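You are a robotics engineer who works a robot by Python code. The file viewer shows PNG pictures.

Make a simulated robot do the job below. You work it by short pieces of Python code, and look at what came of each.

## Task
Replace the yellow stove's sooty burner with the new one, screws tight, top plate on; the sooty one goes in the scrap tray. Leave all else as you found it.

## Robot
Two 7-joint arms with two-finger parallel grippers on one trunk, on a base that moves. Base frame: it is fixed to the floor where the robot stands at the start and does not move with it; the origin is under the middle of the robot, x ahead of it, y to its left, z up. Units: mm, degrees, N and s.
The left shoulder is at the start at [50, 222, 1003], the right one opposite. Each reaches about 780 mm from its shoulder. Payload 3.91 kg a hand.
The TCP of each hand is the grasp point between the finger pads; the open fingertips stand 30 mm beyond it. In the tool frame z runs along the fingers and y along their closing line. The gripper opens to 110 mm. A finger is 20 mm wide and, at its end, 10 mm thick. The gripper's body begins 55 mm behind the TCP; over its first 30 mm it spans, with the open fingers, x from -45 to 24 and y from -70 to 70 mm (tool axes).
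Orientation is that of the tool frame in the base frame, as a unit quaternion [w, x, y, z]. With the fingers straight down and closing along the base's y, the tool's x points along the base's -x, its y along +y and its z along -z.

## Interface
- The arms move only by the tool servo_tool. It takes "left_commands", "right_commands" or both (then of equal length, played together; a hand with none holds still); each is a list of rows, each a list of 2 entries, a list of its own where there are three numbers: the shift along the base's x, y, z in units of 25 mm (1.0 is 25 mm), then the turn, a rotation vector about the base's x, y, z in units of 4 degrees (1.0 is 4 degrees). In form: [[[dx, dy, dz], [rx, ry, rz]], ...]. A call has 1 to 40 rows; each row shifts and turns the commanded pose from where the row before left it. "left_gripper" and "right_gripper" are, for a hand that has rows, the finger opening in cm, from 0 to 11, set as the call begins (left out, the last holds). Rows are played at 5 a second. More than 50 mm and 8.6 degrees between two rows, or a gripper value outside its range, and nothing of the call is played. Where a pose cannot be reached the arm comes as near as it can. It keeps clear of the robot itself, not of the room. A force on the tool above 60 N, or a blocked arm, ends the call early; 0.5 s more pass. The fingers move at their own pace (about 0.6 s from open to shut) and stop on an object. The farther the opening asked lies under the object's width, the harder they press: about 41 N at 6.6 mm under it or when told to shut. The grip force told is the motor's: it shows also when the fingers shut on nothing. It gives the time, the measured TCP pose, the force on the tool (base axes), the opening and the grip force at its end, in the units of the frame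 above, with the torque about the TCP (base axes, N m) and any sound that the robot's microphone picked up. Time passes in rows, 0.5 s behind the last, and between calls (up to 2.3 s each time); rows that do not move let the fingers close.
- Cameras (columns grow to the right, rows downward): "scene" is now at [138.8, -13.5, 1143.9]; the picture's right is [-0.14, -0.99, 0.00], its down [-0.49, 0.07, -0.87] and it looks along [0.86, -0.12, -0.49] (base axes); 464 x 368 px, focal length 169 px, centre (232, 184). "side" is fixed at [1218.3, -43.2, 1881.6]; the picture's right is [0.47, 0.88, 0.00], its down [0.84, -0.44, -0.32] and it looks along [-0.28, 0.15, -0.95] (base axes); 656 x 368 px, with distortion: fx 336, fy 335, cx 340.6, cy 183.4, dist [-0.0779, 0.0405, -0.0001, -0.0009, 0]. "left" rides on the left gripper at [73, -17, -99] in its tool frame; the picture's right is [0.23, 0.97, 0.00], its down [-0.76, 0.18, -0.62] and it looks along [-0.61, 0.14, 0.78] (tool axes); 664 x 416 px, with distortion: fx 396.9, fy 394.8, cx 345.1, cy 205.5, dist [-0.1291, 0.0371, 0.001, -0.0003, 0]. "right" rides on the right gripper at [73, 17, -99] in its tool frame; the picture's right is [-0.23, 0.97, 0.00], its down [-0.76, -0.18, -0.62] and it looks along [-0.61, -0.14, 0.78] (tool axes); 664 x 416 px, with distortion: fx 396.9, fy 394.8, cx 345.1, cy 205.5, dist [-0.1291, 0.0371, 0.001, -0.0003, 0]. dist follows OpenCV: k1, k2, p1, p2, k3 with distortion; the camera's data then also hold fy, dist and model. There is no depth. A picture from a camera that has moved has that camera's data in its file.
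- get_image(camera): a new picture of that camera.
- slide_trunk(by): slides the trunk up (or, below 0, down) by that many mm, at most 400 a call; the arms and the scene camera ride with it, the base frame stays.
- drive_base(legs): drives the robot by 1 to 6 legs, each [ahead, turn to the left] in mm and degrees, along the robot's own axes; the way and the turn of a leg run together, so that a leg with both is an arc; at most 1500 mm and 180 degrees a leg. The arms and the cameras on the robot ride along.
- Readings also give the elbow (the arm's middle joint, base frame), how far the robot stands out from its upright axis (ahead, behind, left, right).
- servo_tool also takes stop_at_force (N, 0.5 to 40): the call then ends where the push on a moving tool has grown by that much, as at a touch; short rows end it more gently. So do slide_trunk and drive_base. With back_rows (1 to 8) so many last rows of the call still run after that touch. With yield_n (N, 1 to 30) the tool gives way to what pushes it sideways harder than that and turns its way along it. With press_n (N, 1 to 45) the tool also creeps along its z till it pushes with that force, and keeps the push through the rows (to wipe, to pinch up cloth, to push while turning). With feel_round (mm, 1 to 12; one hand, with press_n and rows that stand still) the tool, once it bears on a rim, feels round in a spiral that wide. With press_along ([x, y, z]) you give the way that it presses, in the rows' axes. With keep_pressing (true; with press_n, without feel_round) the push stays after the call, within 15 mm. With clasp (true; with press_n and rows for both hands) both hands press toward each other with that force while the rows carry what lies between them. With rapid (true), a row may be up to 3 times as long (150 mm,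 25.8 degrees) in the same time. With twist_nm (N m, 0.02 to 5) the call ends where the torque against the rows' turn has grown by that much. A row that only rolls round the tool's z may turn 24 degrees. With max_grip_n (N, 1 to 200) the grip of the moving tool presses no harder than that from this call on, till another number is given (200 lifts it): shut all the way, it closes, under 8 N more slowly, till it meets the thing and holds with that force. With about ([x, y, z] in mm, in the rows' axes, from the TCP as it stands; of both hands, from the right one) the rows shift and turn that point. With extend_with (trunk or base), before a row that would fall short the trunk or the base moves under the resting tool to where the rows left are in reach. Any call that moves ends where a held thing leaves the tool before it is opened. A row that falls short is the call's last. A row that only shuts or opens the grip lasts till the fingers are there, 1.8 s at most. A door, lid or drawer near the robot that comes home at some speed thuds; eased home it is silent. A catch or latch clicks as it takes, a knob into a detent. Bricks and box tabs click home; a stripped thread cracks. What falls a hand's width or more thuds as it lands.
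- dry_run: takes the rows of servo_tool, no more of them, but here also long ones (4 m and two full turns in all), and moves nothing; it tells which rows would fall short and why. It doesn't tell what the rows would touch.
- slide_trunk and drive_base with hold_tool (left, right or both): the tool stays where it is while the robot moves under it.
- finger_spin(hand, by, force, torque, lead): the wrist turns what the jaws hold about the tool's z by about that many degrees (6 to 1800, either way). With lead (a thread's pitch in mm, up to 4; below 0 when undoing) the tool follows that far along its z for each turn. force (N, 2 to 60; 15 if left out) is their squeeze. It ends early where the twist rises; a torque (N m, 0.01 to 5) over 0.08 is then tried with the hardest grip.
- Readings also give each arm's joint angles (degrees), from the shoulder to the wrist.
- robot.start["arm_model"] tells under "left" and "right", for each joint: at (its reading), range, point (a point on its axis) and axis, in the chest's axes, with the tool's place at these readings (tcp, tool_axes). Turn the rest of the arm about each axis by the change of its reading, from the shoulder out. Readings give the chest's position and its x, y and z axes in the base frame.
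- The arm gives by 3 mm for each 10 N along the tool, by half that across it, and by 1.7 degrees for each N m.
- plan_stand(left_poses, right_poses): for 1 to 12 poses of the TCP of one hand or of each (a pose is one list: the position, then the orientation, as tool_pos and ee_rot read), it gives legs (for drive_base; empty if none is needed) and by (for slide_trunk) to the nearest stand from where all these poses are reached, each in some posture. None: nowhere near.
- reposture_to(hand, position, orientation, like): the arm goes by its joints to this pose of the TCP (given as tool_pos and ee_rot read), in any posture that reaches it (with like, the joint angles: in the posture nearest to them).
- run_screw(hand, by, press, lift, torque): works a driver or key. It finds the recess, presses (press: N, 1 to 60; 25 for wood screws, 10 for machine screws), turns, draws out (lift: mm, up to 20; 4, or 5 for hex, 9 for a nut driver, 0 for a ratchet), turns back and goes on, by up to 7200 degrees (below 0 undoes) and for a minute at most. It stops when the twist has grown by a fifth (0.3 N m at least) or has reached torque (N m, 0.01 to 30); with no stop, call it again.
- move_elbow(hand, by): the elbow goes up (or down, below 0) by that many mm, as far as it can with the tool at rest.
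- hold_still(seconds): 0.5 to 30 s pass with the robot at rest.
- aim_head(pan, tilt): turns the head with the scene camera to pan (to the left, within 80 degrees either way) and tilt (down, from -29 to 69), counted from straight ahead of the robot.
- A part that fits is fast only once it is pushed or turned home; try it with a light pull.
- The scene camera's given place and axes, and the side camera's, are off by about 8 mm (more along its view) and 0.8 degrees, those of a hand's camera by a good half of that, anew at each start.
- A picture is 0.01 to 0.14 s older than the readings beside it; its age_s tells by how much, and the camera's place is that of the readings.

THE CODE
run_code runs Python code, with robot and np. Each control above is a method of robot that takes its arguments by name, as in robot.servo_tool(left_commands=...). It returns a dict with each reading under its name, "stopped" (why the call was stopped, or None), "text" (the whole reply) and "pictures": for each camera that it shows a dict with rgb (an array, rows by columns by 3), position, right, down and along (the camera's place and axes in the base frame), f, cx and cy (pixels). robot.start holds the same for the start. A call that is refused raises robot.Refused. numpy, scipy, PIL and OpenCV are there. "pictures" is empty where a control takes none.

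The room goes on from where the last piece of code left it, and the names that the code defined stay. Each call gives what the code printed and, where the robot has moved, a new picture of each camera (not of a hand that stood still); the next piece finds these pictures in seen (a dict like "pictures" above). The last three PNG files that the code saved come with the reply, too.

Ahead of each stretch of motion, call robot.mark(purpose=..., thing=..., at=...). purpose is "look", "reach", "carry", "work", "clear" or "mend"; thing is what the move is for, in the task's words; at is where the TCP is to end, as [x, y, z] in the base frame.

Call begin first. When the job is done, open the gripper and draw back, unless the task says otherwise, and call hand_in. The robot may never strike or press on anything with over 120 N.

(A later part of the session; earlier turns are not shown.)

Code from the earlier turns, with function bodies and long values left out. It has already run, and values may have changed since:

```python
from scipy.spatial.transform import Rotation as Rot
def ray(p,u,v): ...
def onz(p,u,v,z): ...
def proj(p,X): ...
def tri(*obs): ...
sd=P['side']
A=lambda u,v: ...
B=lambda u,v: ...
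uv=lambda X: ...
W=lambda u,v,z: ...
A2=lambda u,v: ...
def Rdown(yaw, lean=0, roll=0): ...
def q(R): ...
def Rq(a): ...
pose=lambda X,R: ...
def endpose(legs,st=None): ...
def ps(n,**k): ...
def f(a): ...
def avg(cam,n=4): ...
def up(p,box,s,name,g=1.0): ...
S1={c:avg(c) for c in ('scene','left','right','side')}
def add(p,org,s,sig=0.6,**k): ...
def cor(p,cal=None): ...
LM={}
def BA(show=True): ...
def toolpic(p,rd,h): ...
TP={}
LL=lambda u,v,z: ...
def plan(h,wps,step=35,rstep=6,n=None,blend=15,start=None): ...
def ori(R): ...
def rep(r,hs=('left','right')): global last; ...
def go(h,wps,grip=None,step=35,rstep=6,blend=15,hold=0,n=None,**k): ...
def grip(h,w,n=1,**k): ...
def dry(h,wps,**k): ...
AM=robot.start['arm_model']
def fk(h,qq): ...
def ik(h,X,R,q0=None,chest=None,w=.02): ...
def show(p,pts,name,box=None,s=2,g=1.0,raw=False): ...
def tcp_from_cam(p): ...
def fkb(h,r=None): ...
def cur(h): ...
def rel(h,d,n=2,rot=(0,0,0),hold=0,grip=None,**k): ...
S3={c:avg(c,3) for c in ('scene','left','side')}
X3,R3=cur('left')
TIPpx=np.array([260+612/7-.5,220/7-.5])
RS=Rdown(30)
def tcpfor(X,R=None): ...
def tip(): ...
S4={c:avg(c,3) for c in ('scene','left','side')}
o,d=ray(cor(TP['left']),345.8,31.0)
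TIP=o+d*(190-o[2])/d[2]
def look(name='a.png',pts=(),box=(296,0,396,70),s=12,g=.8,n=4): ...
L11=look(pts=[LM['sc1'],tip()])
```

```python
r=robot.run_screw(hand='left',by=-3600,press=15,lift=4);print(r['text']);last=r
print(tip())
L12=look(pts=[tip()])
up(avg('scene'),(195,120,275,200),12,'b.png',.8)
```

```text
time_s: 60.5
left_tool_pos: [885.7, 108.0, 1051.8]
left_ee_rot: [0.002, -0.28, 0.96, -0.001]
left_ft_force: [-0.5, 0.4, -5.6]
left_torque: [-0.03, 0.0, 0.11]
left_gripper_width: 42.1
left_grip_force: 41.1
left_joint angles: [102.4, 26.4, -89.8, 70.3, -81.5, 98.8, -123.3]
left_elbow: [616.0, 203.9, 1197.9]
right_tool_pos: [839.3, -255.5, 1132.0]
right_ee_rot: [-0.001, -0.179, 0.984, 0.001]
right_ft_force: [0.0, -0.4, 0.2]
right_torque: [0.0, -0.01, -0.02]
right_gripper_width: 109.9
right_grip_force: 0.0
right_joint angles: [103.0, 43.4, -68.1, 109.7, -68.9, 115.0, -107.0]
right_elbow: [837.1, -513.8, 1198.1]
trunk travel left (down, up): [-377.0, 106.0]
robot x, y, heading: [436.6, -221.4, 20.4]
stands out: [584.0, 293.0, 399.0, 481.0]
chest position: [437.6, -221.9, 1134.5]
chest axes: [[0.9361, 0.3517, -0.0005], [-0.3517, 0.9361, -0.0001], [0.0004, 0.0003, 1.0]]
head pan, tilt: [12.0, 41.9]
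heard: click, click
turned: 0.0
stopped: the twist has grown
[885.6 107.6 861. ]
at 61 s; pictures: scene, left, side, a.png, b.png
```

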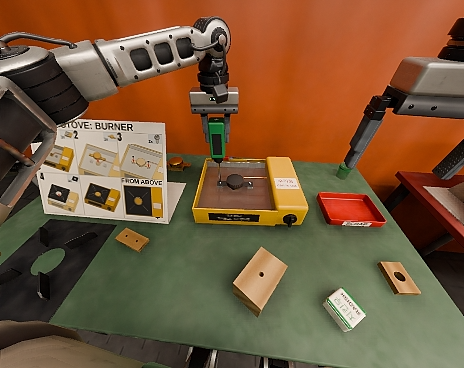

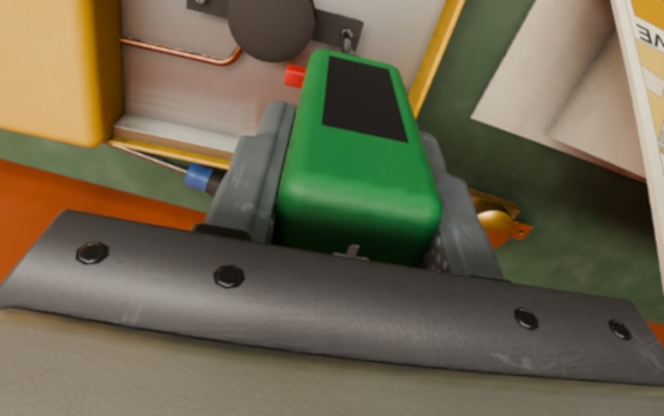

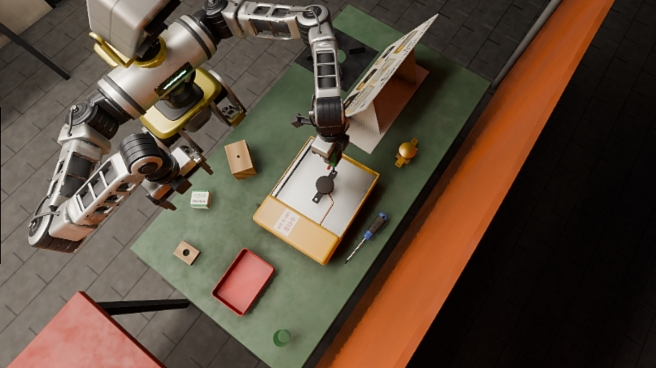

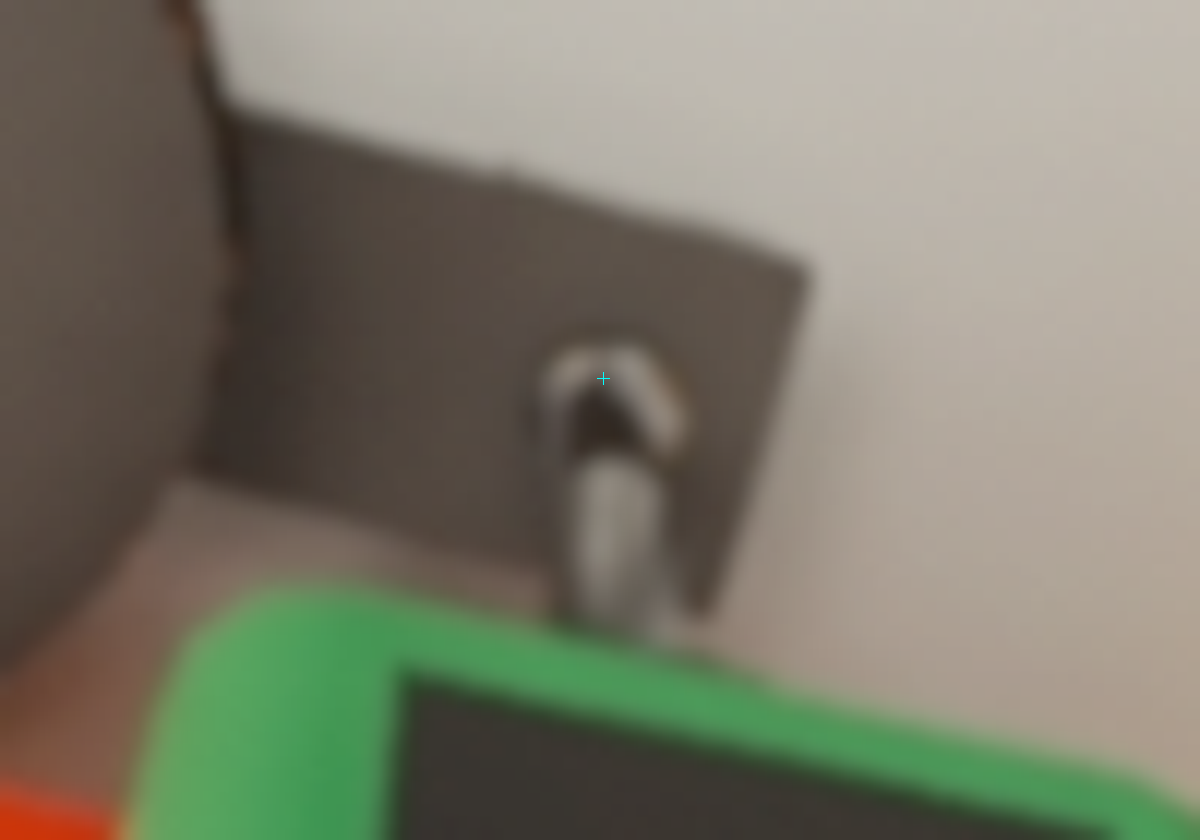

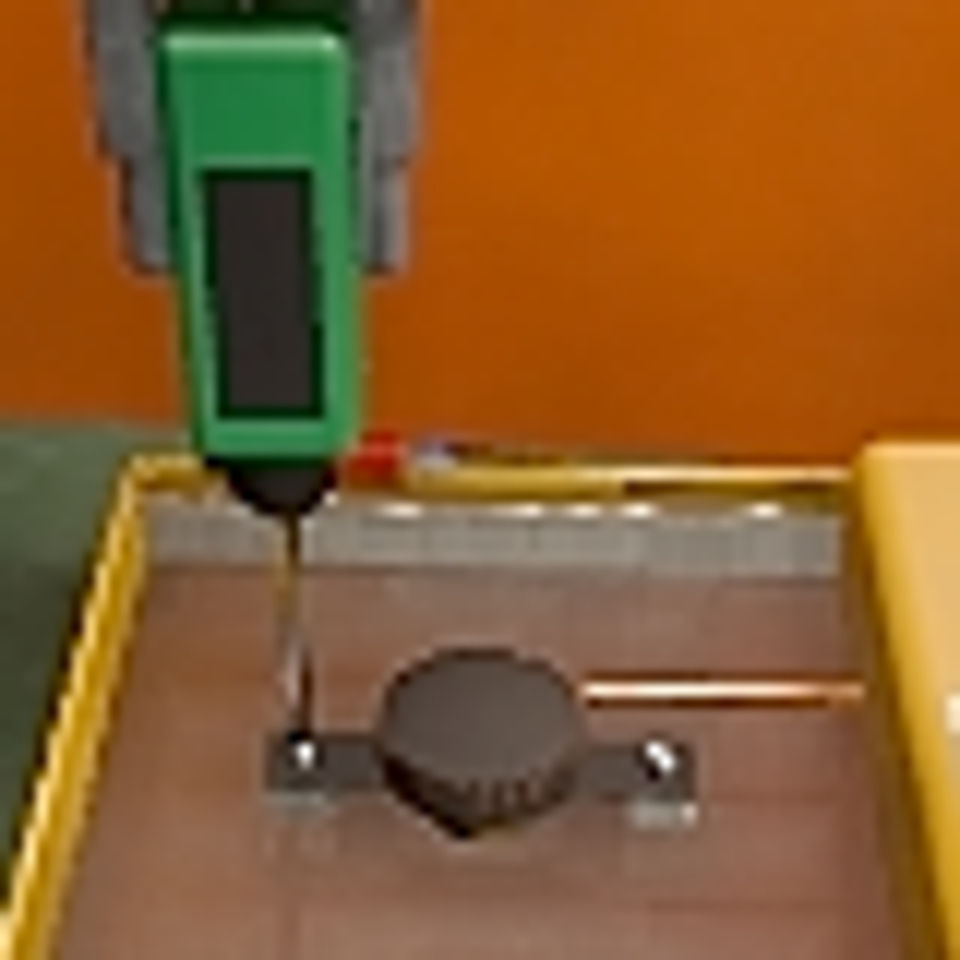

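```python
SEAT1=(np.array(last['left_tool_pos'])+cur('left')[0])/2;SEAT1R=cur('left')[1];print(SEAT1,SEAT1+SEAT1R.apply(TIP))
X4,R4=tcp_from_cam(S4['left'])
Xb,e=tri((cor(S4['left']),180+637/6-.5,422/6-.5),(cor(S4['scene']),195+397/12-.5,120+360/12-.5));print(R4.inv().apply(Xb-X4),e)
ct=cor(TP['left'])
for uv_ in((637,422),(622,508)): print(onz(ct,180+uv_[0]/6-.5,uv_[1]/6-.5,87))
for z in (93,95,97): print(onz(ct,180+648/6-.5,388/6-.5,z))
LB=np.array([886,108,1075.])
bar=LB+[0,0,-91]
RB=Rdown(30,75,180)
XB=bar+[0,0,-3]-RB.apply([0,0,17])
print(RB.as_matrix(),XB)
rng=np.random.default_rng(0);lo,hi=np.array(AM['right']['range']).T
for i in range(10):
    qq,e,pts=ik('right',XB,RB,np.r_[np.array([103,43,-68,109])+rng.normal(0,15,4),rng.uniform(lo[4:],hi[4:])]);print(qq,round(e,1),uv(pts[3]),uv(pts[5]))
```

```text
[ 885.5  107.3 1051.4] [885.8 108.4 861.4]
[  0.9 -30.1  85.9] [0.0, 0.0]
[  0.5 -30.2  87. ]
[ -7.  -30.4  87. ]
[  1.4 -30.1  93. ]
[  0.7 -30.2  95. ]
[ -0.  -30.4  97. ]
[[ 0.2  0.5  0.8]
 [ 0.1 -0.9  0.5]
 [ 1.  -0.  -0.3]] [871.8  99.8 985.4]
[ 48.5 -10.7 -67.6  85.4 155.2  76.7  64.4] 0.0 [ 542.3 -574.6  948.5] [ 638.8 -316.5 1034.6]
[ 140.3  -23.  -147.   110.  -163.1   49.  -172. ] 138.2 [ 512.4 -518.  1331.1] [ 617.9 -421.3 1080.4]
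[  36.8  -16.8  -55.9   85.4  -35.4  -70.  -127.5] 0.0 [ 501.1 -541.3  916.9] [ 638.8 -316.5 1034.6]
[ 112.7  -22.5 -131.8   85.4 -143.7   69.4  131.8] 0.0 [ 580.3 -524.3 1226.2] [ 638.8 -316.5 1034.6]
[  91.7  -10.1 -110.8   85.4 -164.    80.3  109.1] 0.0 [ 610.  -585.2 1135.9] [ 638.8 -316.5 1034.6]
[ 71.7  -6.3 -90.8  85.4  -3.2 -82.6 -91.8] 0.0 [ 596.8 -602.  1041.8] [ 638.8 -316.5 1034.6]
[  38.7  -15.7  -57.8   85.4  -33.8  -71.3 -125.6] 0.0 [ 508.2 -547.5  920.9] [ 638.8 -316.5 1034.6]
[ 140.3  -23.  -147.   110.  -163.1   49.  -172. ] 138.2 [ 512.4 -518.  1331.1] [ 617.9 -421.3 1080.4]
[  62.2   -6.9  -81.3   85.4  -12.1  -81.3 -101.5] 0.0 [ 579.3 -596.9 1000.4] [ 638.8 -316.5 1034.6]
[  94.7  -11.3 -113.8   85.4   18.9  -79.3  -67.7] 0.0 [ 608.8 -579.4 1150. ] [ 638.8 -316.5 1034.6]
at 61 s; pictures: none, as the robot has not moved
```

```python
def inchest(p,c,Cm):
    o=dict(cor(p));Cm=np.array(Cm);o['position']=Cm@(o['position']-c)
    for k in('right','down','along'): o[k]=Cm@o[k]
    return o
pa=inchest(sd,np.array([0,-.8,1003.7]),np.eye(3));pb=inchest(S1['side'],np.array([438.7,-222.3,1132.7]),[[0.9361,0.3517,0],[-0.3517,0.9361,0],[0,0,1]])
for n,a,b in (('corner',(680,165),(415,692)),('corner top',(690,140),(420,665)),('grey',(830,190),(565,660)),('darktop',(735,105),(462,600)),('thighL top',(1035,170),(828,565))):
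    print(n,tri((pa,50+a[0]/5-.5,a[1]/5-.5),(pb,80+b[0]/5-.5,b[1]/5-.5)))
for z in (-200,-230,-260):
    print(z,[onz(pb,80+u/5-.5,v/5-.5,z)[:2] for u,v in ((300,595),(380,680),(415,692),(470,675),(690,470),(708,430),(620,345))])
print(LM['new'],LM['e1'],LM['e2'])
up(S4['left'],(440,150,560,240),10,'a.png',.8)
up(L11,(440,160,560,250),10,'b.png',.8)
```

```text
corner (array([ 115. , -127.6, -144.3]), [4.7, 4.7])
corner top (array([ 119.2, -112.7, -123.4]), [6.0, 6.0])
grey (array([  93.6,  -40.8, -247.2]), [12.6, 12.6])
darktop (array([ 105.8,  -69.9, -121.9]), [5.0, 5.0])
thighL top (array([ 199.8,  113.5, -205.4]), [11.3, 11.3])
-200 [array([ -39. , -139.9]), array([  49.8, -143.5]), array([  73.7, -133.9]), array([  91.4, -102.9]), array([86.1, 90. ]), array([ 72. , 118.5]), array([-25.1, 124.7])]
-230 [array([ -65.4, -141. ]), array([  26.2, -144.7]), array([  50.8, -134.8]), array([  69.1, -102.8]), array([63.6, 96.2]), array([ 49.1, 125.7]), array([-51.1, 132. ])]
-260 [array([ -91.8, -142. ]), array([   2.6, -145.8]), array([  28. , -135.6]), array([  46.8, -102.7]), array([ 41.2, 102.4]), array([ 26.2, 132.8]), array([-77.1, 139.3])]
[924.9 370.4 835.7] [901.6 419.2 820.3] [948.7 325.7 818.9]
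at 61 s; pictures: a.png, b.png
```

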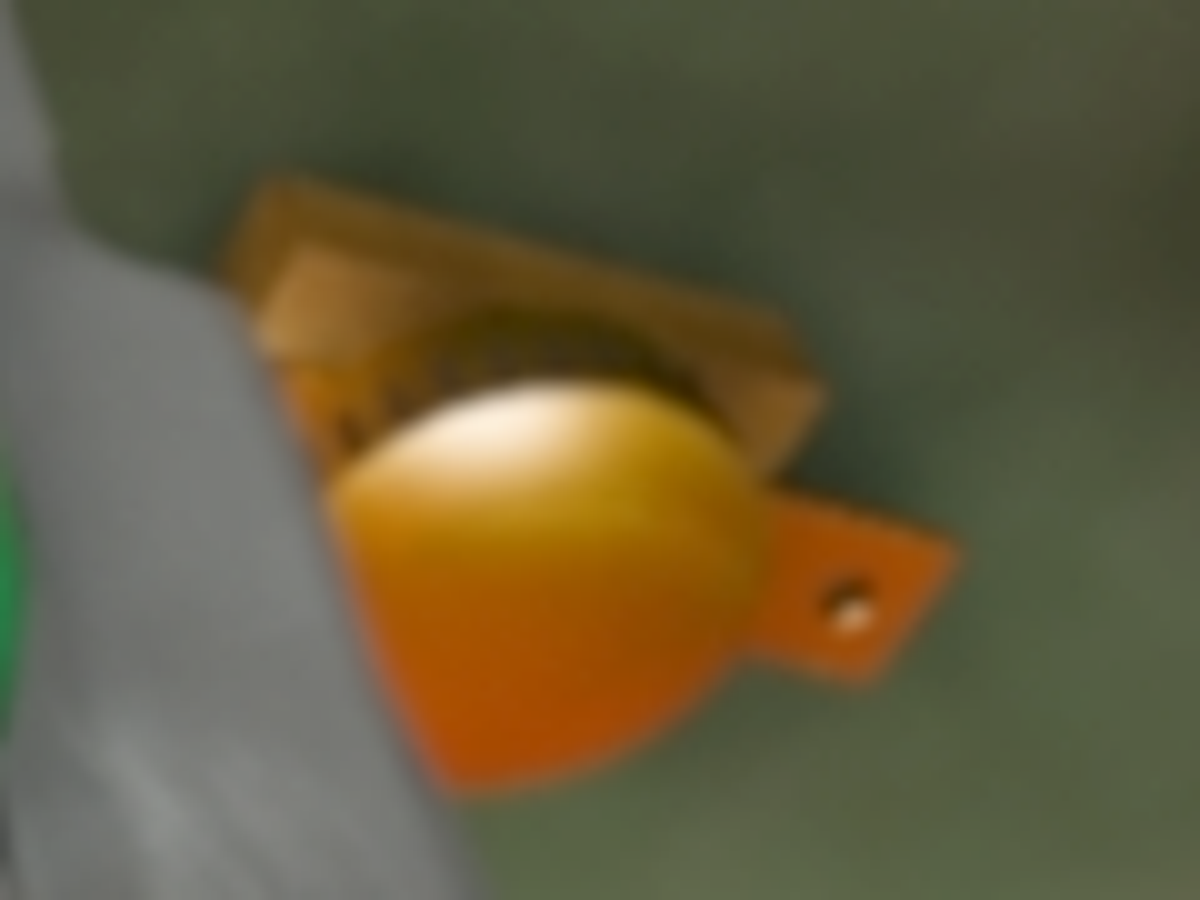

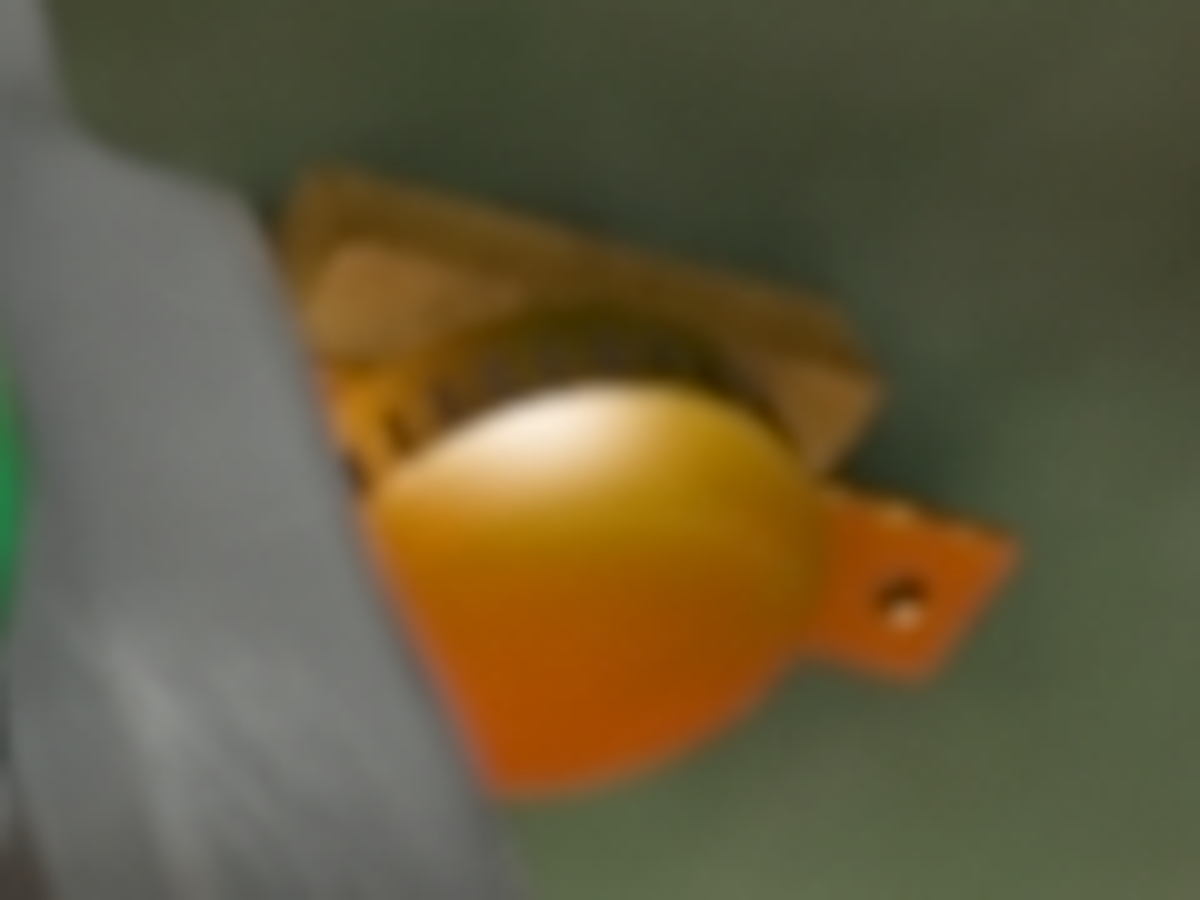

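```python
def ps(n,**k):
    try:
        r=robot.plan_stand(**k)
        if r.get('legs') is None: print(n,'None');return
        x,y,h=endpose(r['legs'],last['robot x, y, heading']);print(n,r['legs'],r['by'],'uv',uv([x,y,0])[:2],'rel',round(h-27))
    except Exception as e: print(n,e)
NEW=np.array([925.1,372,828.])
for psi in (45,60,75,90):
  for lean in (35,45,55):
    R=Rdown(27+psi,lean,180);X=NEW-R.apply([0,0,18])
    ps(('R',psi,lean),right_poses=[pose(X,R)])
    ps(('R+high',psi,lean),right_poses=[pose(X,R),pose(X+[0,0,330],R)])
```

```text
('R', 45, 35) [[0.0, -63.4], [-167.7, 0.0], [0.0, 153.4]] 0.0 uv [ 231.1 -237.9] rel 83
('R+high', 45, 35) [[0.0, -71.6], [-237.2, 0.0], [0.0, 161.6]] 0.0 uv [ 240.  -163.3] rel 83
('R', 45, 45) [[0.0, -63.4], [-167.7, 0.0], [0.0, 123.4]] -100.0 uv [ 231.1 -237.9] rel 53
('R+high', 45, 45) [[0.0, -63.4], [-167.7, 0.0], [0.0, 153.4]] 0.0 uv [ 231.1 -237.9] rel 83
('R', 45, 55) [[0.0, -63.4], [-167.7, 0.0], [0.0, 123.4]] -100.0 uv [ 231.1 -237.9] rel 53
('R+high', 45, 55) [[0.0, -63.4], [-167.7, 0.0], [0.0, 123.4]] 0.0 uv [ 231.1 -237.9] rel 53
('R', 60, 35) [[0.0, -63.4], [-167.7, 0.0], [0.0, 153.4]] -100.0 uv [ 231.1 -237.9] rel 83
('R+high', 60, 35) [[0.0, -71.6], [-237.2, 0.0], [0.0, 161.6]] 0.0 uv [ 240.  -163.3] rel 83
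('R', 60, 45) [[0.0, -63.4], [-167.7, 0.0], [0.0, 153.4]] -100.0 uv [ 231.1 -237.9] rel 83
('R+high', 60, 45) [[0.0, -63.4], [-167.7, 0.0], [0.0, 153.4]] 0.0 uv [ 231.1 -237.9] rel 83
('R', 60, 55) [[0.0, -63.4], [-167.7, 0.0], [0.0, 123.4]] -200.0 uv [ 231.1 -237.9] rel 53
('R+high', 60, 55) [[0.0, -63.4], [-167.7, 0.0], [0.0, 153.4]] 0.0 uv [ 231.1 -237.9] rel 83
('R', 75, 35) [[0.0, -63.4], [-167.7, 0.0], [0.0, 153.4]] -100.0 uv [ 231.1 -237.9] rel 83
('R+high', 75, 35) [[0.0, 14.0], [1236.9, 0.0], [0.0, -74.0]] 0.0 uv [1515.1 -236.2] rel -67
('R', 75, 45) [[0.0, -63.4], [-167.7, 0.0], [0.0, 153.4]] -100.0 uv [ 231.1 -237.9] rel 83
('R+high', 75, 45) [[0.0, -63.4], [-167.7, 0.0], [0.0, 153.4]] 0.0 uv [ 231.1 -237.9] rel 83
('R', 75, 55) [[0.0, -63.4], [-167.7, 0.0], [0.0, 153.4]] -200.0 uv [ 231.1 -237.9] rel 83
('R+high', 75, 55) [[0.0, -63.4], [-167.7, 0.0], [0.0, 153.4]] 0.0 uv [ 231.1 -237.9] rel 83
('R', 90, 35) [[0.0, 17.4], [1257.2, 0.0], [0.0, -47.4]] -100.0 uv [1523.4 -159.9] rel -37
('R+high', 90, 35) [[0.0, 10.6], [1220.9, 0.0], [0.0, -70.6]] 0.0 uv [1506.4 -310.3] rel -67
('R', 90, 45) [[0.0, 17.4], [1257.2, 0.0], [0.0, -47.4]] -100.0 uv [1523.4 -159.9] rel -37
('R+high', 90, 45) [[0.0, 20.6], [1281.6, 0.0], [0.0, -50.6]] 0.0 uv [1532.   -85.4] rel -37
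('R', 90, 55) [[0.0, 17.4], [1257.2, 0.0], [0.0, -47.4]] -100.0 uv [1523.4 -159.9] rel -37
('R+high', 90, 55) [[0.0, 20.6], [1281.6, 0.0], [0.0, -50.6]] 0.0 uv [1532.   -85.4] rel -37
at 61 s; pictures: scene, side
```

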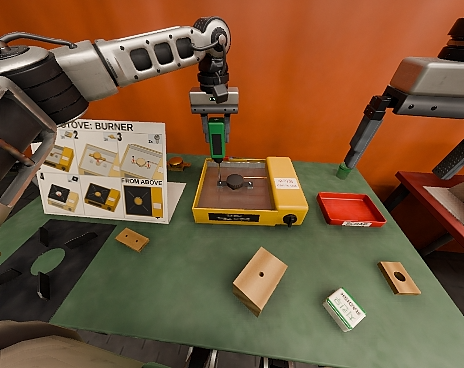

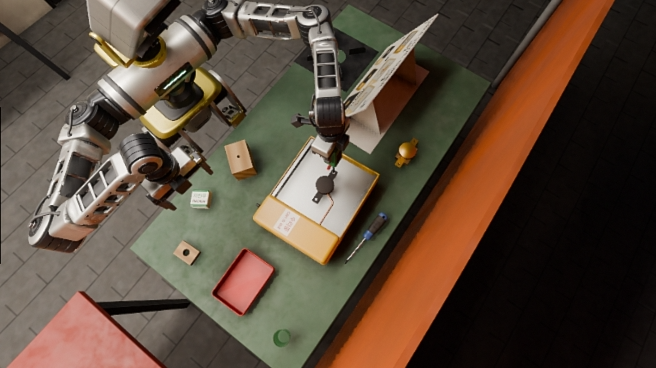

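```python
RS=Rdown(55);LB=np.array([886,108,1078.])
bar=LB+RS.apply([-3,0,91])
RB=Rdown(55,68,180)
XB=bar+[0,0,-2]-RB.apply([0,0,19])
XB0=XB-75*np.array([np.cos(np.radians(55)),np.sin(np.radians(55)),0])
q1,e,pts=ik('right',XB0,RB,[85,10,-100,100,-130,45,110]);print(q1,e,uv(pts[3]),uv(pts[5]))
print(ik('right',XB,RB,q1)[:2])
X0,R0=cur('right')
def blendwp(X0,X1,a0,a1,n=8,bulge=(0,0,0),fl=lambda t:t,fr=lambda t:t):
    return [(X0+(X1-X0)*t+np.array(bulge)*np.sin(np.pi*t),Rdown(a0[0]+(a1[0]-a0[0])*t,a0[1]+(a1[1]-a0[1])*fl(t),a0[2]+(a1[2]-a0[2])*fr(t))) for t in np.linspace(0,1,n+1)[1:]]
for roll in (180,-180):
    wp=blendwp(X0,XB0,(20.6,0,0),(55,68,roll))
    qq=None
    for X,R in wp:
        qq,e,pts=ik('right',X,R,qq);print(roll,qq,round(e,1),uv(X),uv(pts[3]))
    dry('right',wp+[(XB,RB)])
def chestat(u,v,rel_,z): return W(u,v,z),Rot.from_euler('z',27+rel_,degrees=True).as_matrix()
R=Rdown(82,48,180)
for X in (NEW,np.array([913,64,869.])): 
    qq,e,pts=ik('right',X-R.apply([0,0,18]),R,q1,chestat(235,-389,55,1080));print(qq,e,uv(pts[1]),uv(pts[3]),uv(pts[5]))
```

```text
[ 110.7    5.7 -122.3  113.2 -164.    57.   117.5] 5.266167615917649 [ 593.4 -666.8 1229.5] [ 604.  -427.8 1067.9]
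(array([ 107.3,   -1. , -122.4,   94.1, -162.2,   45.6,  114.4]), np.float64(0.003706224749139407))
180 [ 100.6   39.5  -67.7  114.4  -78.1  110.1 -129.3] 0.0 [ 646.8 -575.2 1114.1] [ 529.1 -822.9 1186.2]
180 [  98.8   35.8  -69.6  118.   -88.   104.4 -151.9] 0.0 [ 662.9 -542.8 1096.7] [ 543.  -808.5 1179.9]
180 [ 116.2   34.3  -93.   121.2  -90.3   82.  -172. ] 2.0 [ 679.  -510.3 1079.3] [ 527.2 -798.7 1246.8]
180 [ 162.3   -0.8 -145.3  127.   -90.1   17.1 -172. ] 22.3 [ 695.  -477.9 1061.8] [ 421.4 -619.2 1412.8]
180 [ 159.2   -6.3 -144.5  123.4 -114.2   15.9 -172. ] 0.0 [ 711.1 -445.4 1044.4] [ 438.  -592.2 1404.1]
180 [ 150.2   -7.6 -141.5  122.3 -142.4   28.4 -172. ] 0.0 [ 727.2 -413.  1027. ] [ 478.3 -589.3 1381.3]
180 [ 146.7  -17.8 -145.2  119.  -163.3   37.1 -172. ] 0.0 [ 743.3 -380.5 1009.5] [ 491.9 -540.3 1359.4]
180 [ 154.5  -23.  -142.9  122.1 -164.    41.2 -172. ] 97.9 [ 759.3 -348.1  992.1] [ 457.9 -510.8 1370.6]
right hand would fall short: row 16, 17, 18, 19, 20, 21, 22, 23, 24, 25, 26, 27, 28 (row 16: joint 7 at its end (1 is at the shoulder); short by 7.0 mm and 6.0 degrees; another posture of the arm reaches the last pose; with extend_with the robot looks for a place from which the rows are in reach)
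-180 [103.1  40.2 -70.7 114.4 -77.  108.  -84.8] 0.0 [ 646.8 -575.2 1114.1] [ 524.6 -825.2 1195. ]
-180 [101.8  36.6 -73.  118.  -86.6 101.8 -62. ] 0.0 [ 662.9 -542.8 1096.7] [ 538.1 -811.3 1191.4]
-180 [ 99.   32.9 -74.8 121.  -97.9  96.7 -38.7] 0.0 [ 679.  -510.3 1079.3] [ 552.7 -795.8 1180.2]
-180 [  94.2   28.9  -76.1  122.9 -111.4   93.   -15.9] 0.0 [ 695.  -477.9 1061.8] [ 567.  -779.  1158.8]
-180 [  87.3   25.   -76.7  123.4 -126.6   89.9    5.3] 0.0 [ 711.1 -445.4 1044.4] [ 578.1 -761.3 1125.6]
-180 [  78.3   21.2  -76.6  122.3 -142.8   86.    24.2] 0.0 [ 727.2 -413.  1027. ] [ 581.8 -743.2 1081.4]
-180 [  67.8   17.6  -75.4  119.  -158.9   79.2   41. ] 0.0 [ 743.3 -380.5 1009.5] [ 574.4 -724.1 1029.8]
-180 [ 110.1    6.  -121.8  113.2 -164.    57.1  116.7] 5.3 [ 759.3 -348.1  992.1] [ 594.  -668.6 1226.9]
every row is in reach
[ 78.3  51.5 -93.4  54.3 -93.2  27.7   6. ] 0.07319988739314097 [ 445.7 -475.5 1080. ] [ 739.  -440.8 1038.2] [ 904.4 -215.1  967.2]
[  87.6  115.2 -103.7  122.6 -110.5   29.    16.7] 0.05233259393529415 [ 445.7 -475.5 1080. ] [ 610.5 -724.1 1079.8] [ 753.9 -484.  1008.2]
at 61 s; pictures: scene, side
```

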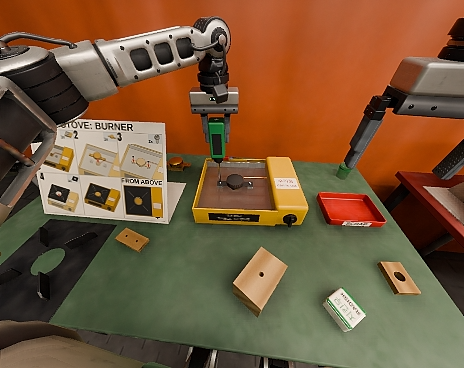

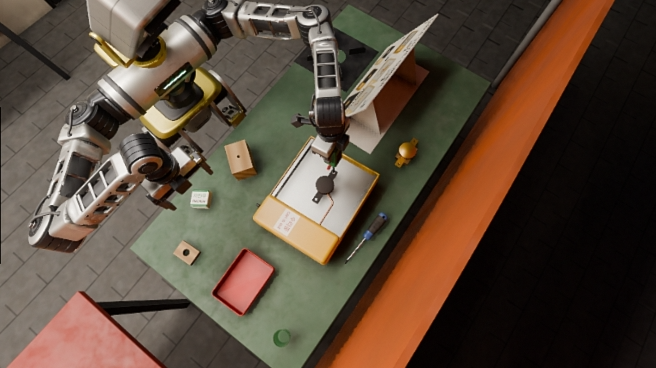

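```python
HB=85
RS=Rdown(HB);LB=np.array([886,108,1080.])
bar=LB+RS.apply([-3,0,91])
RB=Rdown(HB,68,180);hd=lambda a:np.array([np.cos(np.radians(a)),np.sin(np.radians(a)),0])
XB=bar+[0,0,-2]-RB.apply([0,0,19])
XB0=XB-60*hd(HB)
wp=blendwp(X0,XB0,(20.6,0,0),(HB,68,-180),bulge=(15,-30,0))
qq=None
for X,R in wp+[(XB,RB)]:
    qq,e,pts=ik('right',X,R,qq);print(qq,round(e,1),uv(X),uv(pts[3]))
rr=plan('right',wp,rstep=7.5);print(len(rr))
Xl,Rl=cur('left')
ZR=[[0,0,0],[0,0,0]]
lr=plan('left',[(Xl+[0,0,14],None),(LB,RS)],step=4,rstep=5,blend=0);print(len(lr))
def pad(a,b):
    n=max(len(a),len(b));return a+[ZR]*(n-len(a)),b+[ZR]*(n-len(b))
lr,rr=pad(lr,rr)
print(robot.dry_run(left_commands=lr,right_commands=rr)['text'])
```

```text
[102.2  42.7 -70.  113.8 -77.5 108.2 -91.7] 0.0 [ 651.7 -590.7 1114.4] [ 516.4 -834.8 1190. ]
[ 99.7  42.4 -71.1 117.3 -86.5 100.6 -75.8] 0.0 [ 672.6 -571.8 1097.2] [ 519.8 -833.9 1179.9]
[ 95.4  42.1 -71.4 120.1 -96.   92.1 -59.3] 0.0 [ 693.6 -549.2 1080. ] [ 523.8 -833.  1162.7]
[  89.2   41.2  -71.   121.4 -105.9   83.   -42.8] 0.0 [ 714.6 -522.  1062.8] [ 528.9 -829.7 1137.7]
[  81.3   39.   -69.5  120.6 -115.5   73.3  -27.1] 0.0 [ 735.6 -489.7 1045.7] [ 534.5 -821.5 1104.4]
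[  72.1   35.2  -66.9  116.9 -123.1   62.8  -13.4] 0.0 [ 756.7 -452.6 1028.5] [ 539.1 -805.4 1063.8]
[  63.    29.3  -63.3  109.8 -125.9   51.6   -3.7] 0.0 [ 777.8 -411.9 1011.3] [ 541.2 -779.1 1020.6]
[  56.1   21.7  -60.1   98.9 -119.4   40.2   -0.7] 0.0 [ 798.9 -369.3  994.1] [ 542.5 -742.9  984.8]
[  59.7   10.9  -62.    85.9 -120.    38.6   -2.8] 0.0 [ 830.7 -318.4  994.1] [ 568.1 -690.4  993.5]
23
16
every row is in reach
at 61 s; pictures: scene, side
```

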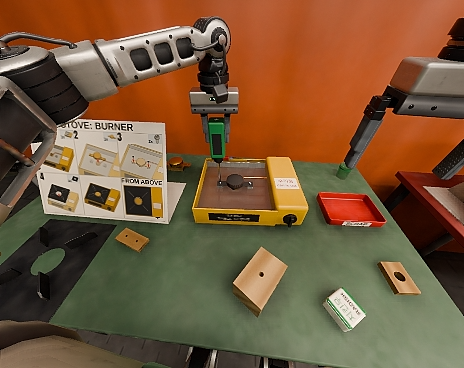

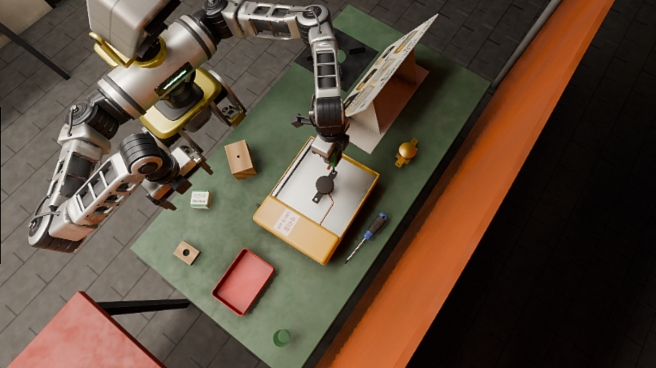

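```python
def onplane(p,u,v,X,n):
    o,d=ray(p,u,v);return o+d*((X-o)@n)/(d@n)
Xp=np.array([424.3,296.4,862.7]);Rp=Rdown(72);n=Rp.apply([.227,.974,0]);cs=cor(S1['side'])
for u,v in((330,165),(328,218),(352,228),(366,195),(410,135),(415,165)): print(Rp.inv().apply(onplane(cs,240+u/6-.5,v/6-.5,Xp,n)-Xp))
up(S4['scene'],(180,0,260,130),8,'a.png',.7)
up(S4['side'],(280,70,370,180),9,'b.png',.7)
```

```text
[  79.6  -18.6 -133.1]
[ 85.8 -20.  -94.9]
[ 73.3 -17.1 -81. ]
[  62.4  -14.5 -102.5]
[  33.3   -7.8 -135.5]
[  32.5   -7.6 -112.5]
at 61 s; pictures: a.png, b.png
```

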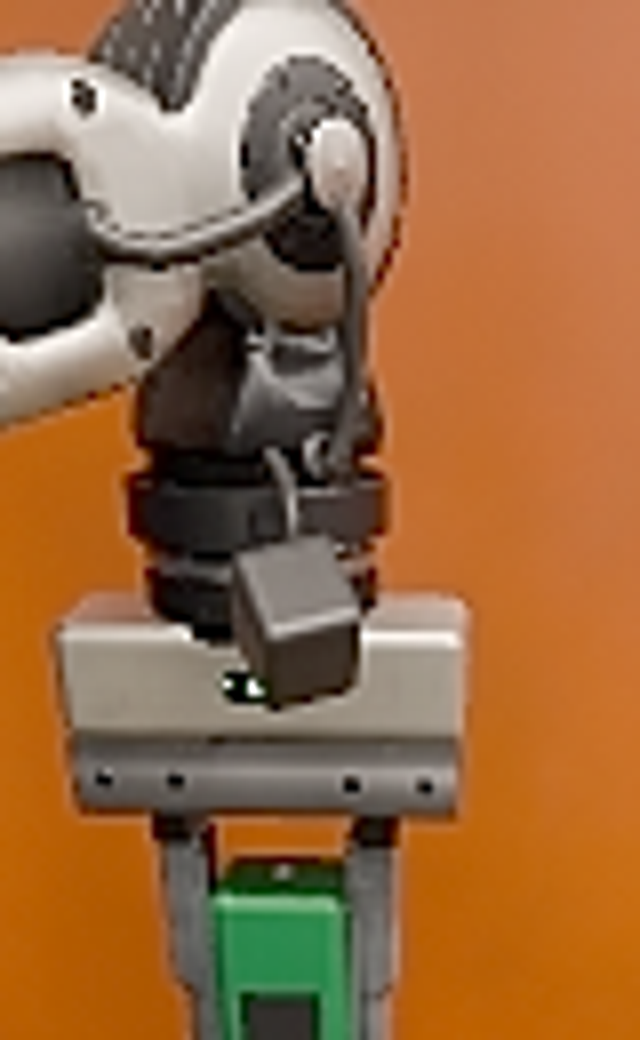

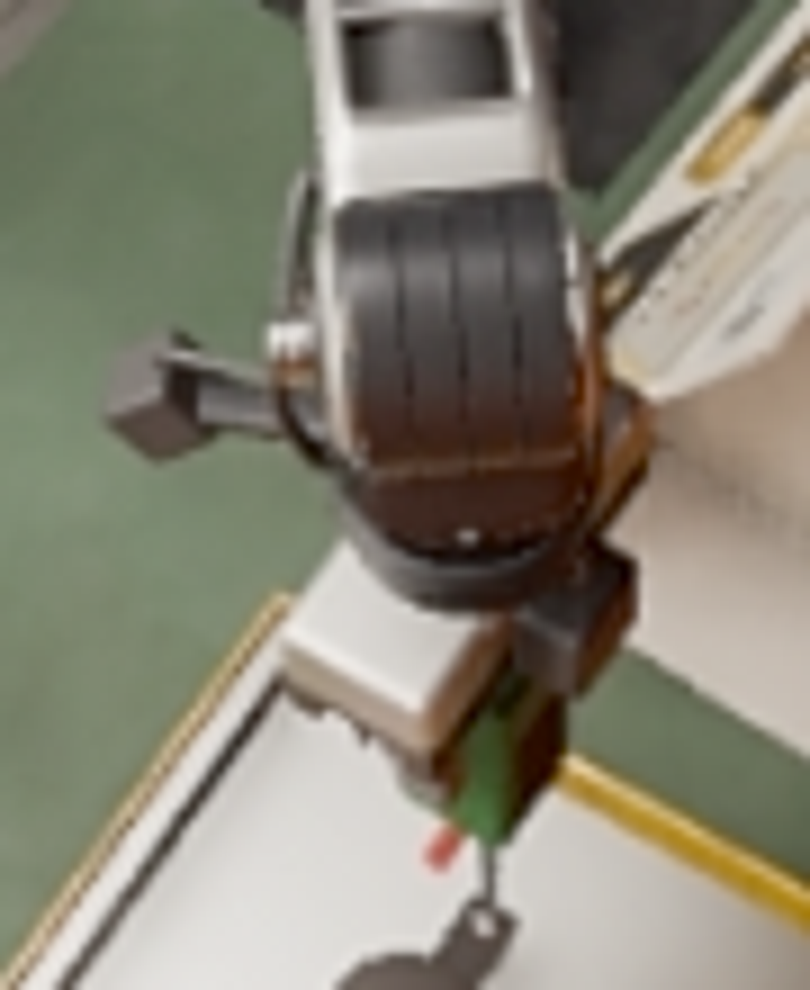

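```python
robot.mark(purpose="reach",thing="screwdriver's direction bar",at=list(map(float,XB)))
rep(robot.servo_tool(left_commands=lr,right_commands=rr))
def cur(h):
    p=dict(robot.get_image(camera=h)['pictures'][h],cam=h);X,R=tcp_from_cam(p);return (X+np.array(last[h+'_tool_pos']))/2,R
Xl,Rl=cur('left')
R1=avg('right',3)
show(R1,[Xl+Rl.apply(a) for a in([.5,-30.2,87],[-7,-30.2,87],[.5,-30.2,95],[.5,20,95],TIP)]+[LM['sc1'],LM['sc2']],'a.png',g=.8)
```

```text
t 65.5 stopped None chest [437.5, -222.0, 1134.2] {"left joints allow a turn about the tool's z of": [100.0, -250.0], "right joints allow a turn about the tool's z of": [210.0, -250.0]}
  left [887.7, 108.4, 1078.9] yaw 84.9 z-axis(deg) -0.1 0.1 F [-0.7, -0.7, -3.2] T [0.01, 0.02, -0.01] w 42.1 40.6 q [105.8, 24.8, -90.4, 66.7, -79.2, 101.4, -72.7] elb [619.2, 198.6, 1209.5]
  right [881.6, 32.6, 995.0] yaw -95.2 z-axis(deg) 4.8 67.4 F [0.6, -0.6, -0.1] T [-0.02, -0.03, 0.0] w 109.9 0.2 q [63.6, 24.9, -69.6, 98.7, -117.8, 33.4, 5.6] elb [837.0, -424.9, 1017.7]
at 66 s; pictures: scene, right, left, side, a.png
```

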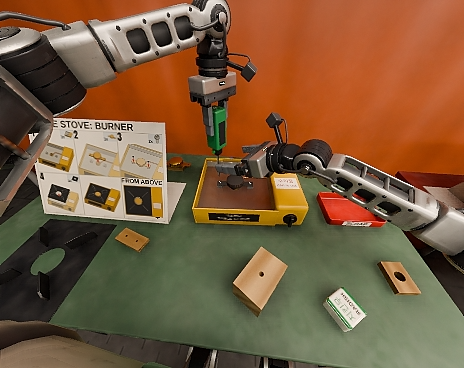

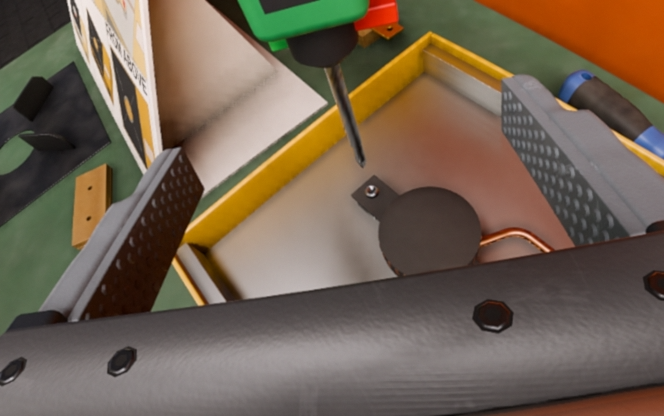

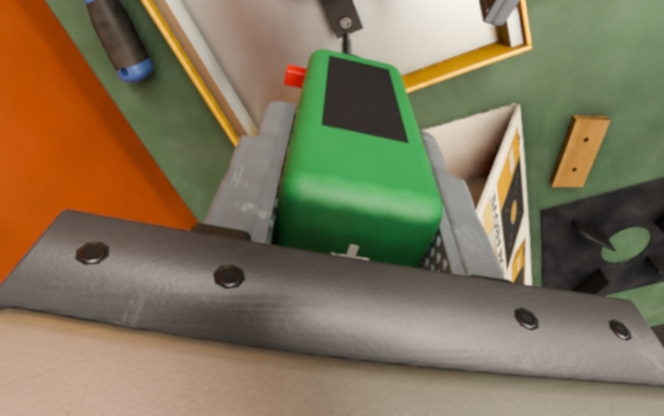

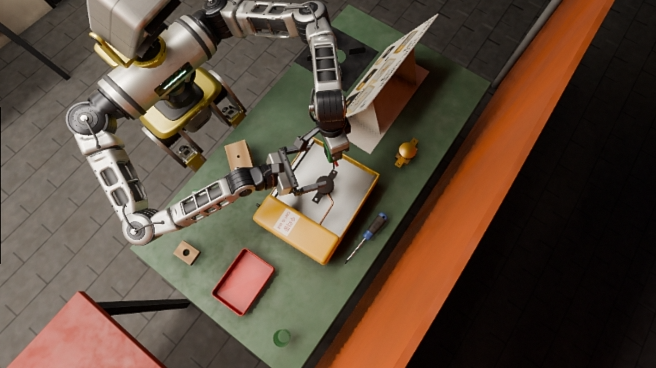

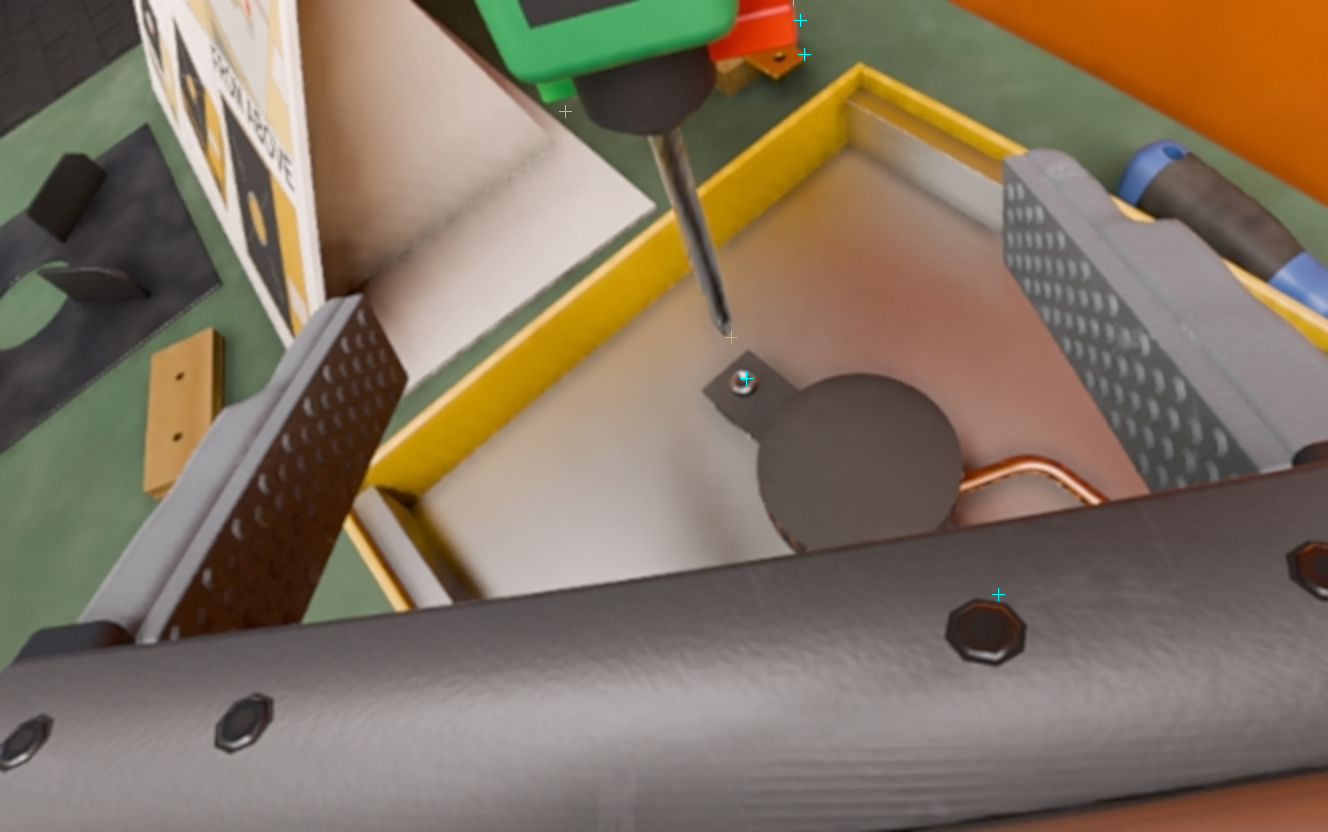

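```python
L13=avg('left',3)
lat=hd(HB+90)
XB=Xl+Rl.apply([-3,0,91])+[0,0,-3]-RB.apply([0,0,19])
go('right',[(XB+lat*16,RB)],step=15)
robot.mark(purpose="work",thing="screwdriver's direction bar",at=list(map(float,XB+lat*35)))
rel('right',lat*21,10,stop_at_force=10);rep(last,('left',))
L14=look(box=(240,0,420,130),s=6)
```

```text
t 67.2 stopped None chest [437.5, -221.9, 1134.2] {"right joints allow a turn about the tool's z of": [200.0, -250.0]}
  right [869.1, 97.0, 992.1] yaw -94.7 z-axis(deg) 4.4 67.5 F [1.5, 0.5, 0.1] T [0.0, -0.02, 0.04] w 109.9 0.0 q [64.7, 12.7, -70.5, 87.7, -121.6, 33.5, 6.3] elb [830.8, -359.9, 1017.0]
t 69.7 stopped None chest [437.5, -222.0, 1134.2] {"right joints allow a turn about the tool's z of": [190.0, -250.0], 'heard': 'click'}
  right [849.9, 99.4, 991.8] yaw -94.8 z-axis(deg) 4.4 67.5 F [2.3, -0.2, -0.3] T [-0.01, 0.01, 0.01] w 109.9 0.1 q [63.1, 11.6, -69.9, 90.5, -127.4, 35.6, 11.1] elb [827.7, -357.3, 1006.2]
t 69.7 stopped None chest [437.5, -222.0, 1134.2] {"right joints allow a turn about the tool's z of": [190.0, -250.0], 'heard': 'click'}
  left [886.8, 108.7, 1080.7] yaw 85.1 z-axis(deg) -0.5 0.0 F [-1.9, 1.1, -3.8] T [0.0, 0.22, -0.02] w 42.1 40.6 q [105.7, 24.7, -90.4, 66.5, -79.1, 101.7, -72.8] elb [619.2, 198.6, 1209.5]
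at 70 s; pictures: scene, right, side, a.png
```

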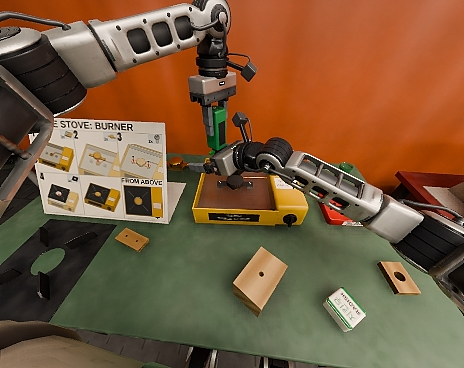

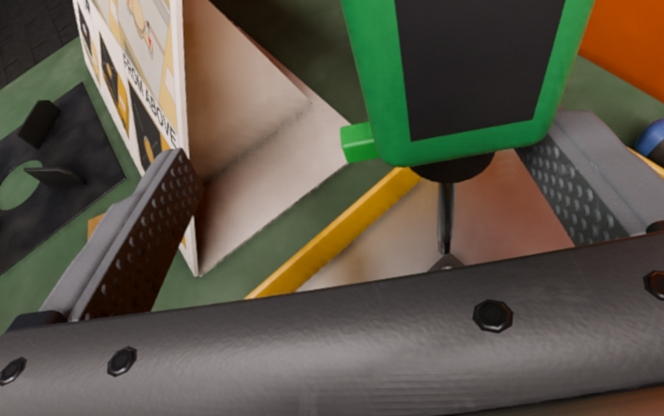

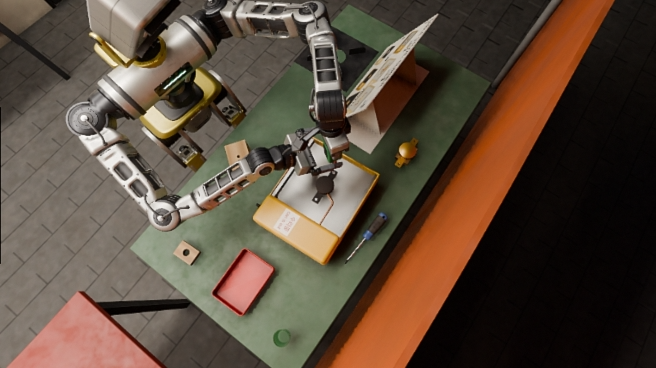

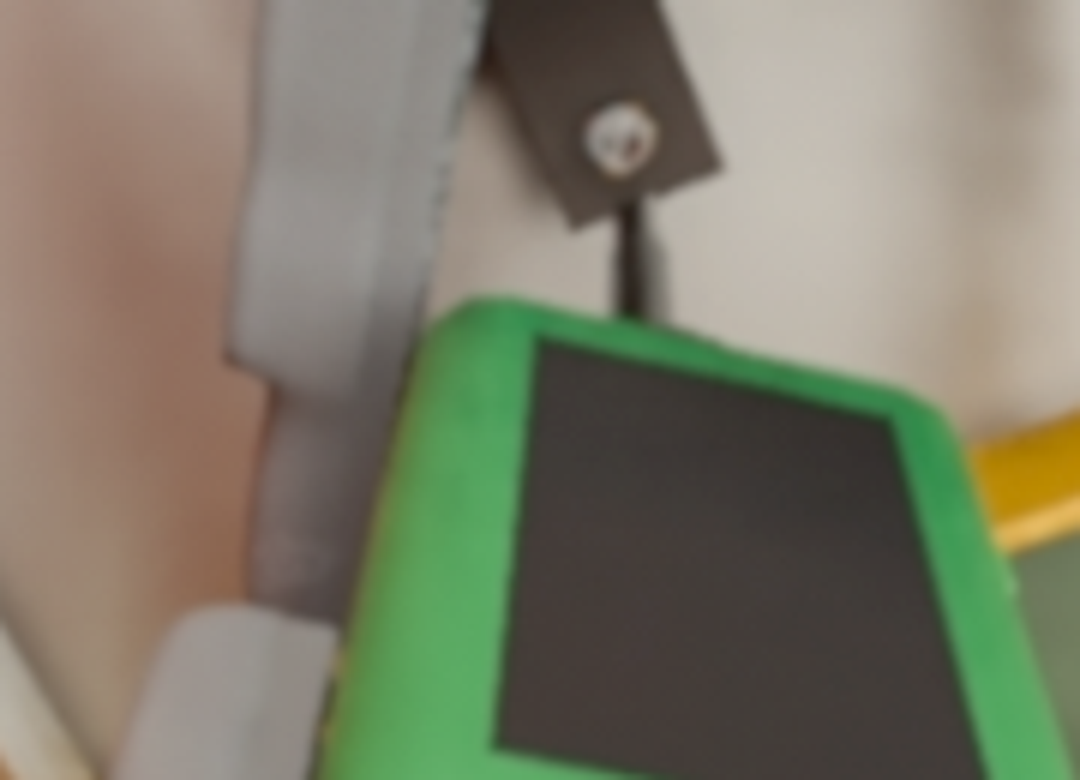

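```python
XW=np.array([875,-95,990.])
robot.mark(purpose="clear",thing="screwdriver's direction bar",at=list(map(float,XW)))
Xr,_=cur('right')
go('right',[(Xr-lat*16-hd(HB)*10,None),(XB0-hd(HB)*10,None),(XW,RB)],step=25,blend=6)
S1T=np.array([886.5,108.8,861.4])  # tip place when seated in the tight left screw
robot.mark(purpose="work",thing="left burner screw",at=list(map(float,tcpfor(S1T))))
go('left',[(tcpfor(S1T+[0,0,8]),RS)],step=10)
print(tip())
L15=look(pts=[S1T,tip()])
R2=avg('right',4);show(R2,[tip(),LM['sc1'],LM['sc2']],'b.png',(260,0,520,220),5,.8)
```

```text
t 72.3 stopped None chest [437.5, -222.0, 1134.7] {"right joints allow a turn about the tool's z of": [210.0, -240.0]}
  right [872.5, -95.2, 988.6] yaw -94.8 z-axis(deg) 4.4 67.6 F [-0.3, 0.2, 0.2] T [0.0, -0.03, 0.0] w 109.9 0.0 q [58.5, 50.2, -67.8, 117.9, -105.1, 28.4, -3.7] elb [806.6, -552.0, 1033.0]
t 73.8 stopped None chest [437.5, -222.1, 1134.7] {"left joints allow a turn about the tool's z of": [100.0, -250.0]}
  left [887.1, 109.4, 1061.2] yaw 85.1 z-axis(deg) 0.2 -0.4 F [-0.2, -0.2, -3.4] T [-0.02, -0.01, 0.02] w 42.1 41.2 q [103.7, 26.0, -90.7, 68.7, -80.1, 99.1, -72.1] elb [619.0, 202.9, 1197.5]
[887.1 108.3 870.4]
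at 74 s; pictures: scene, right, left, side, a.png, b.png
```

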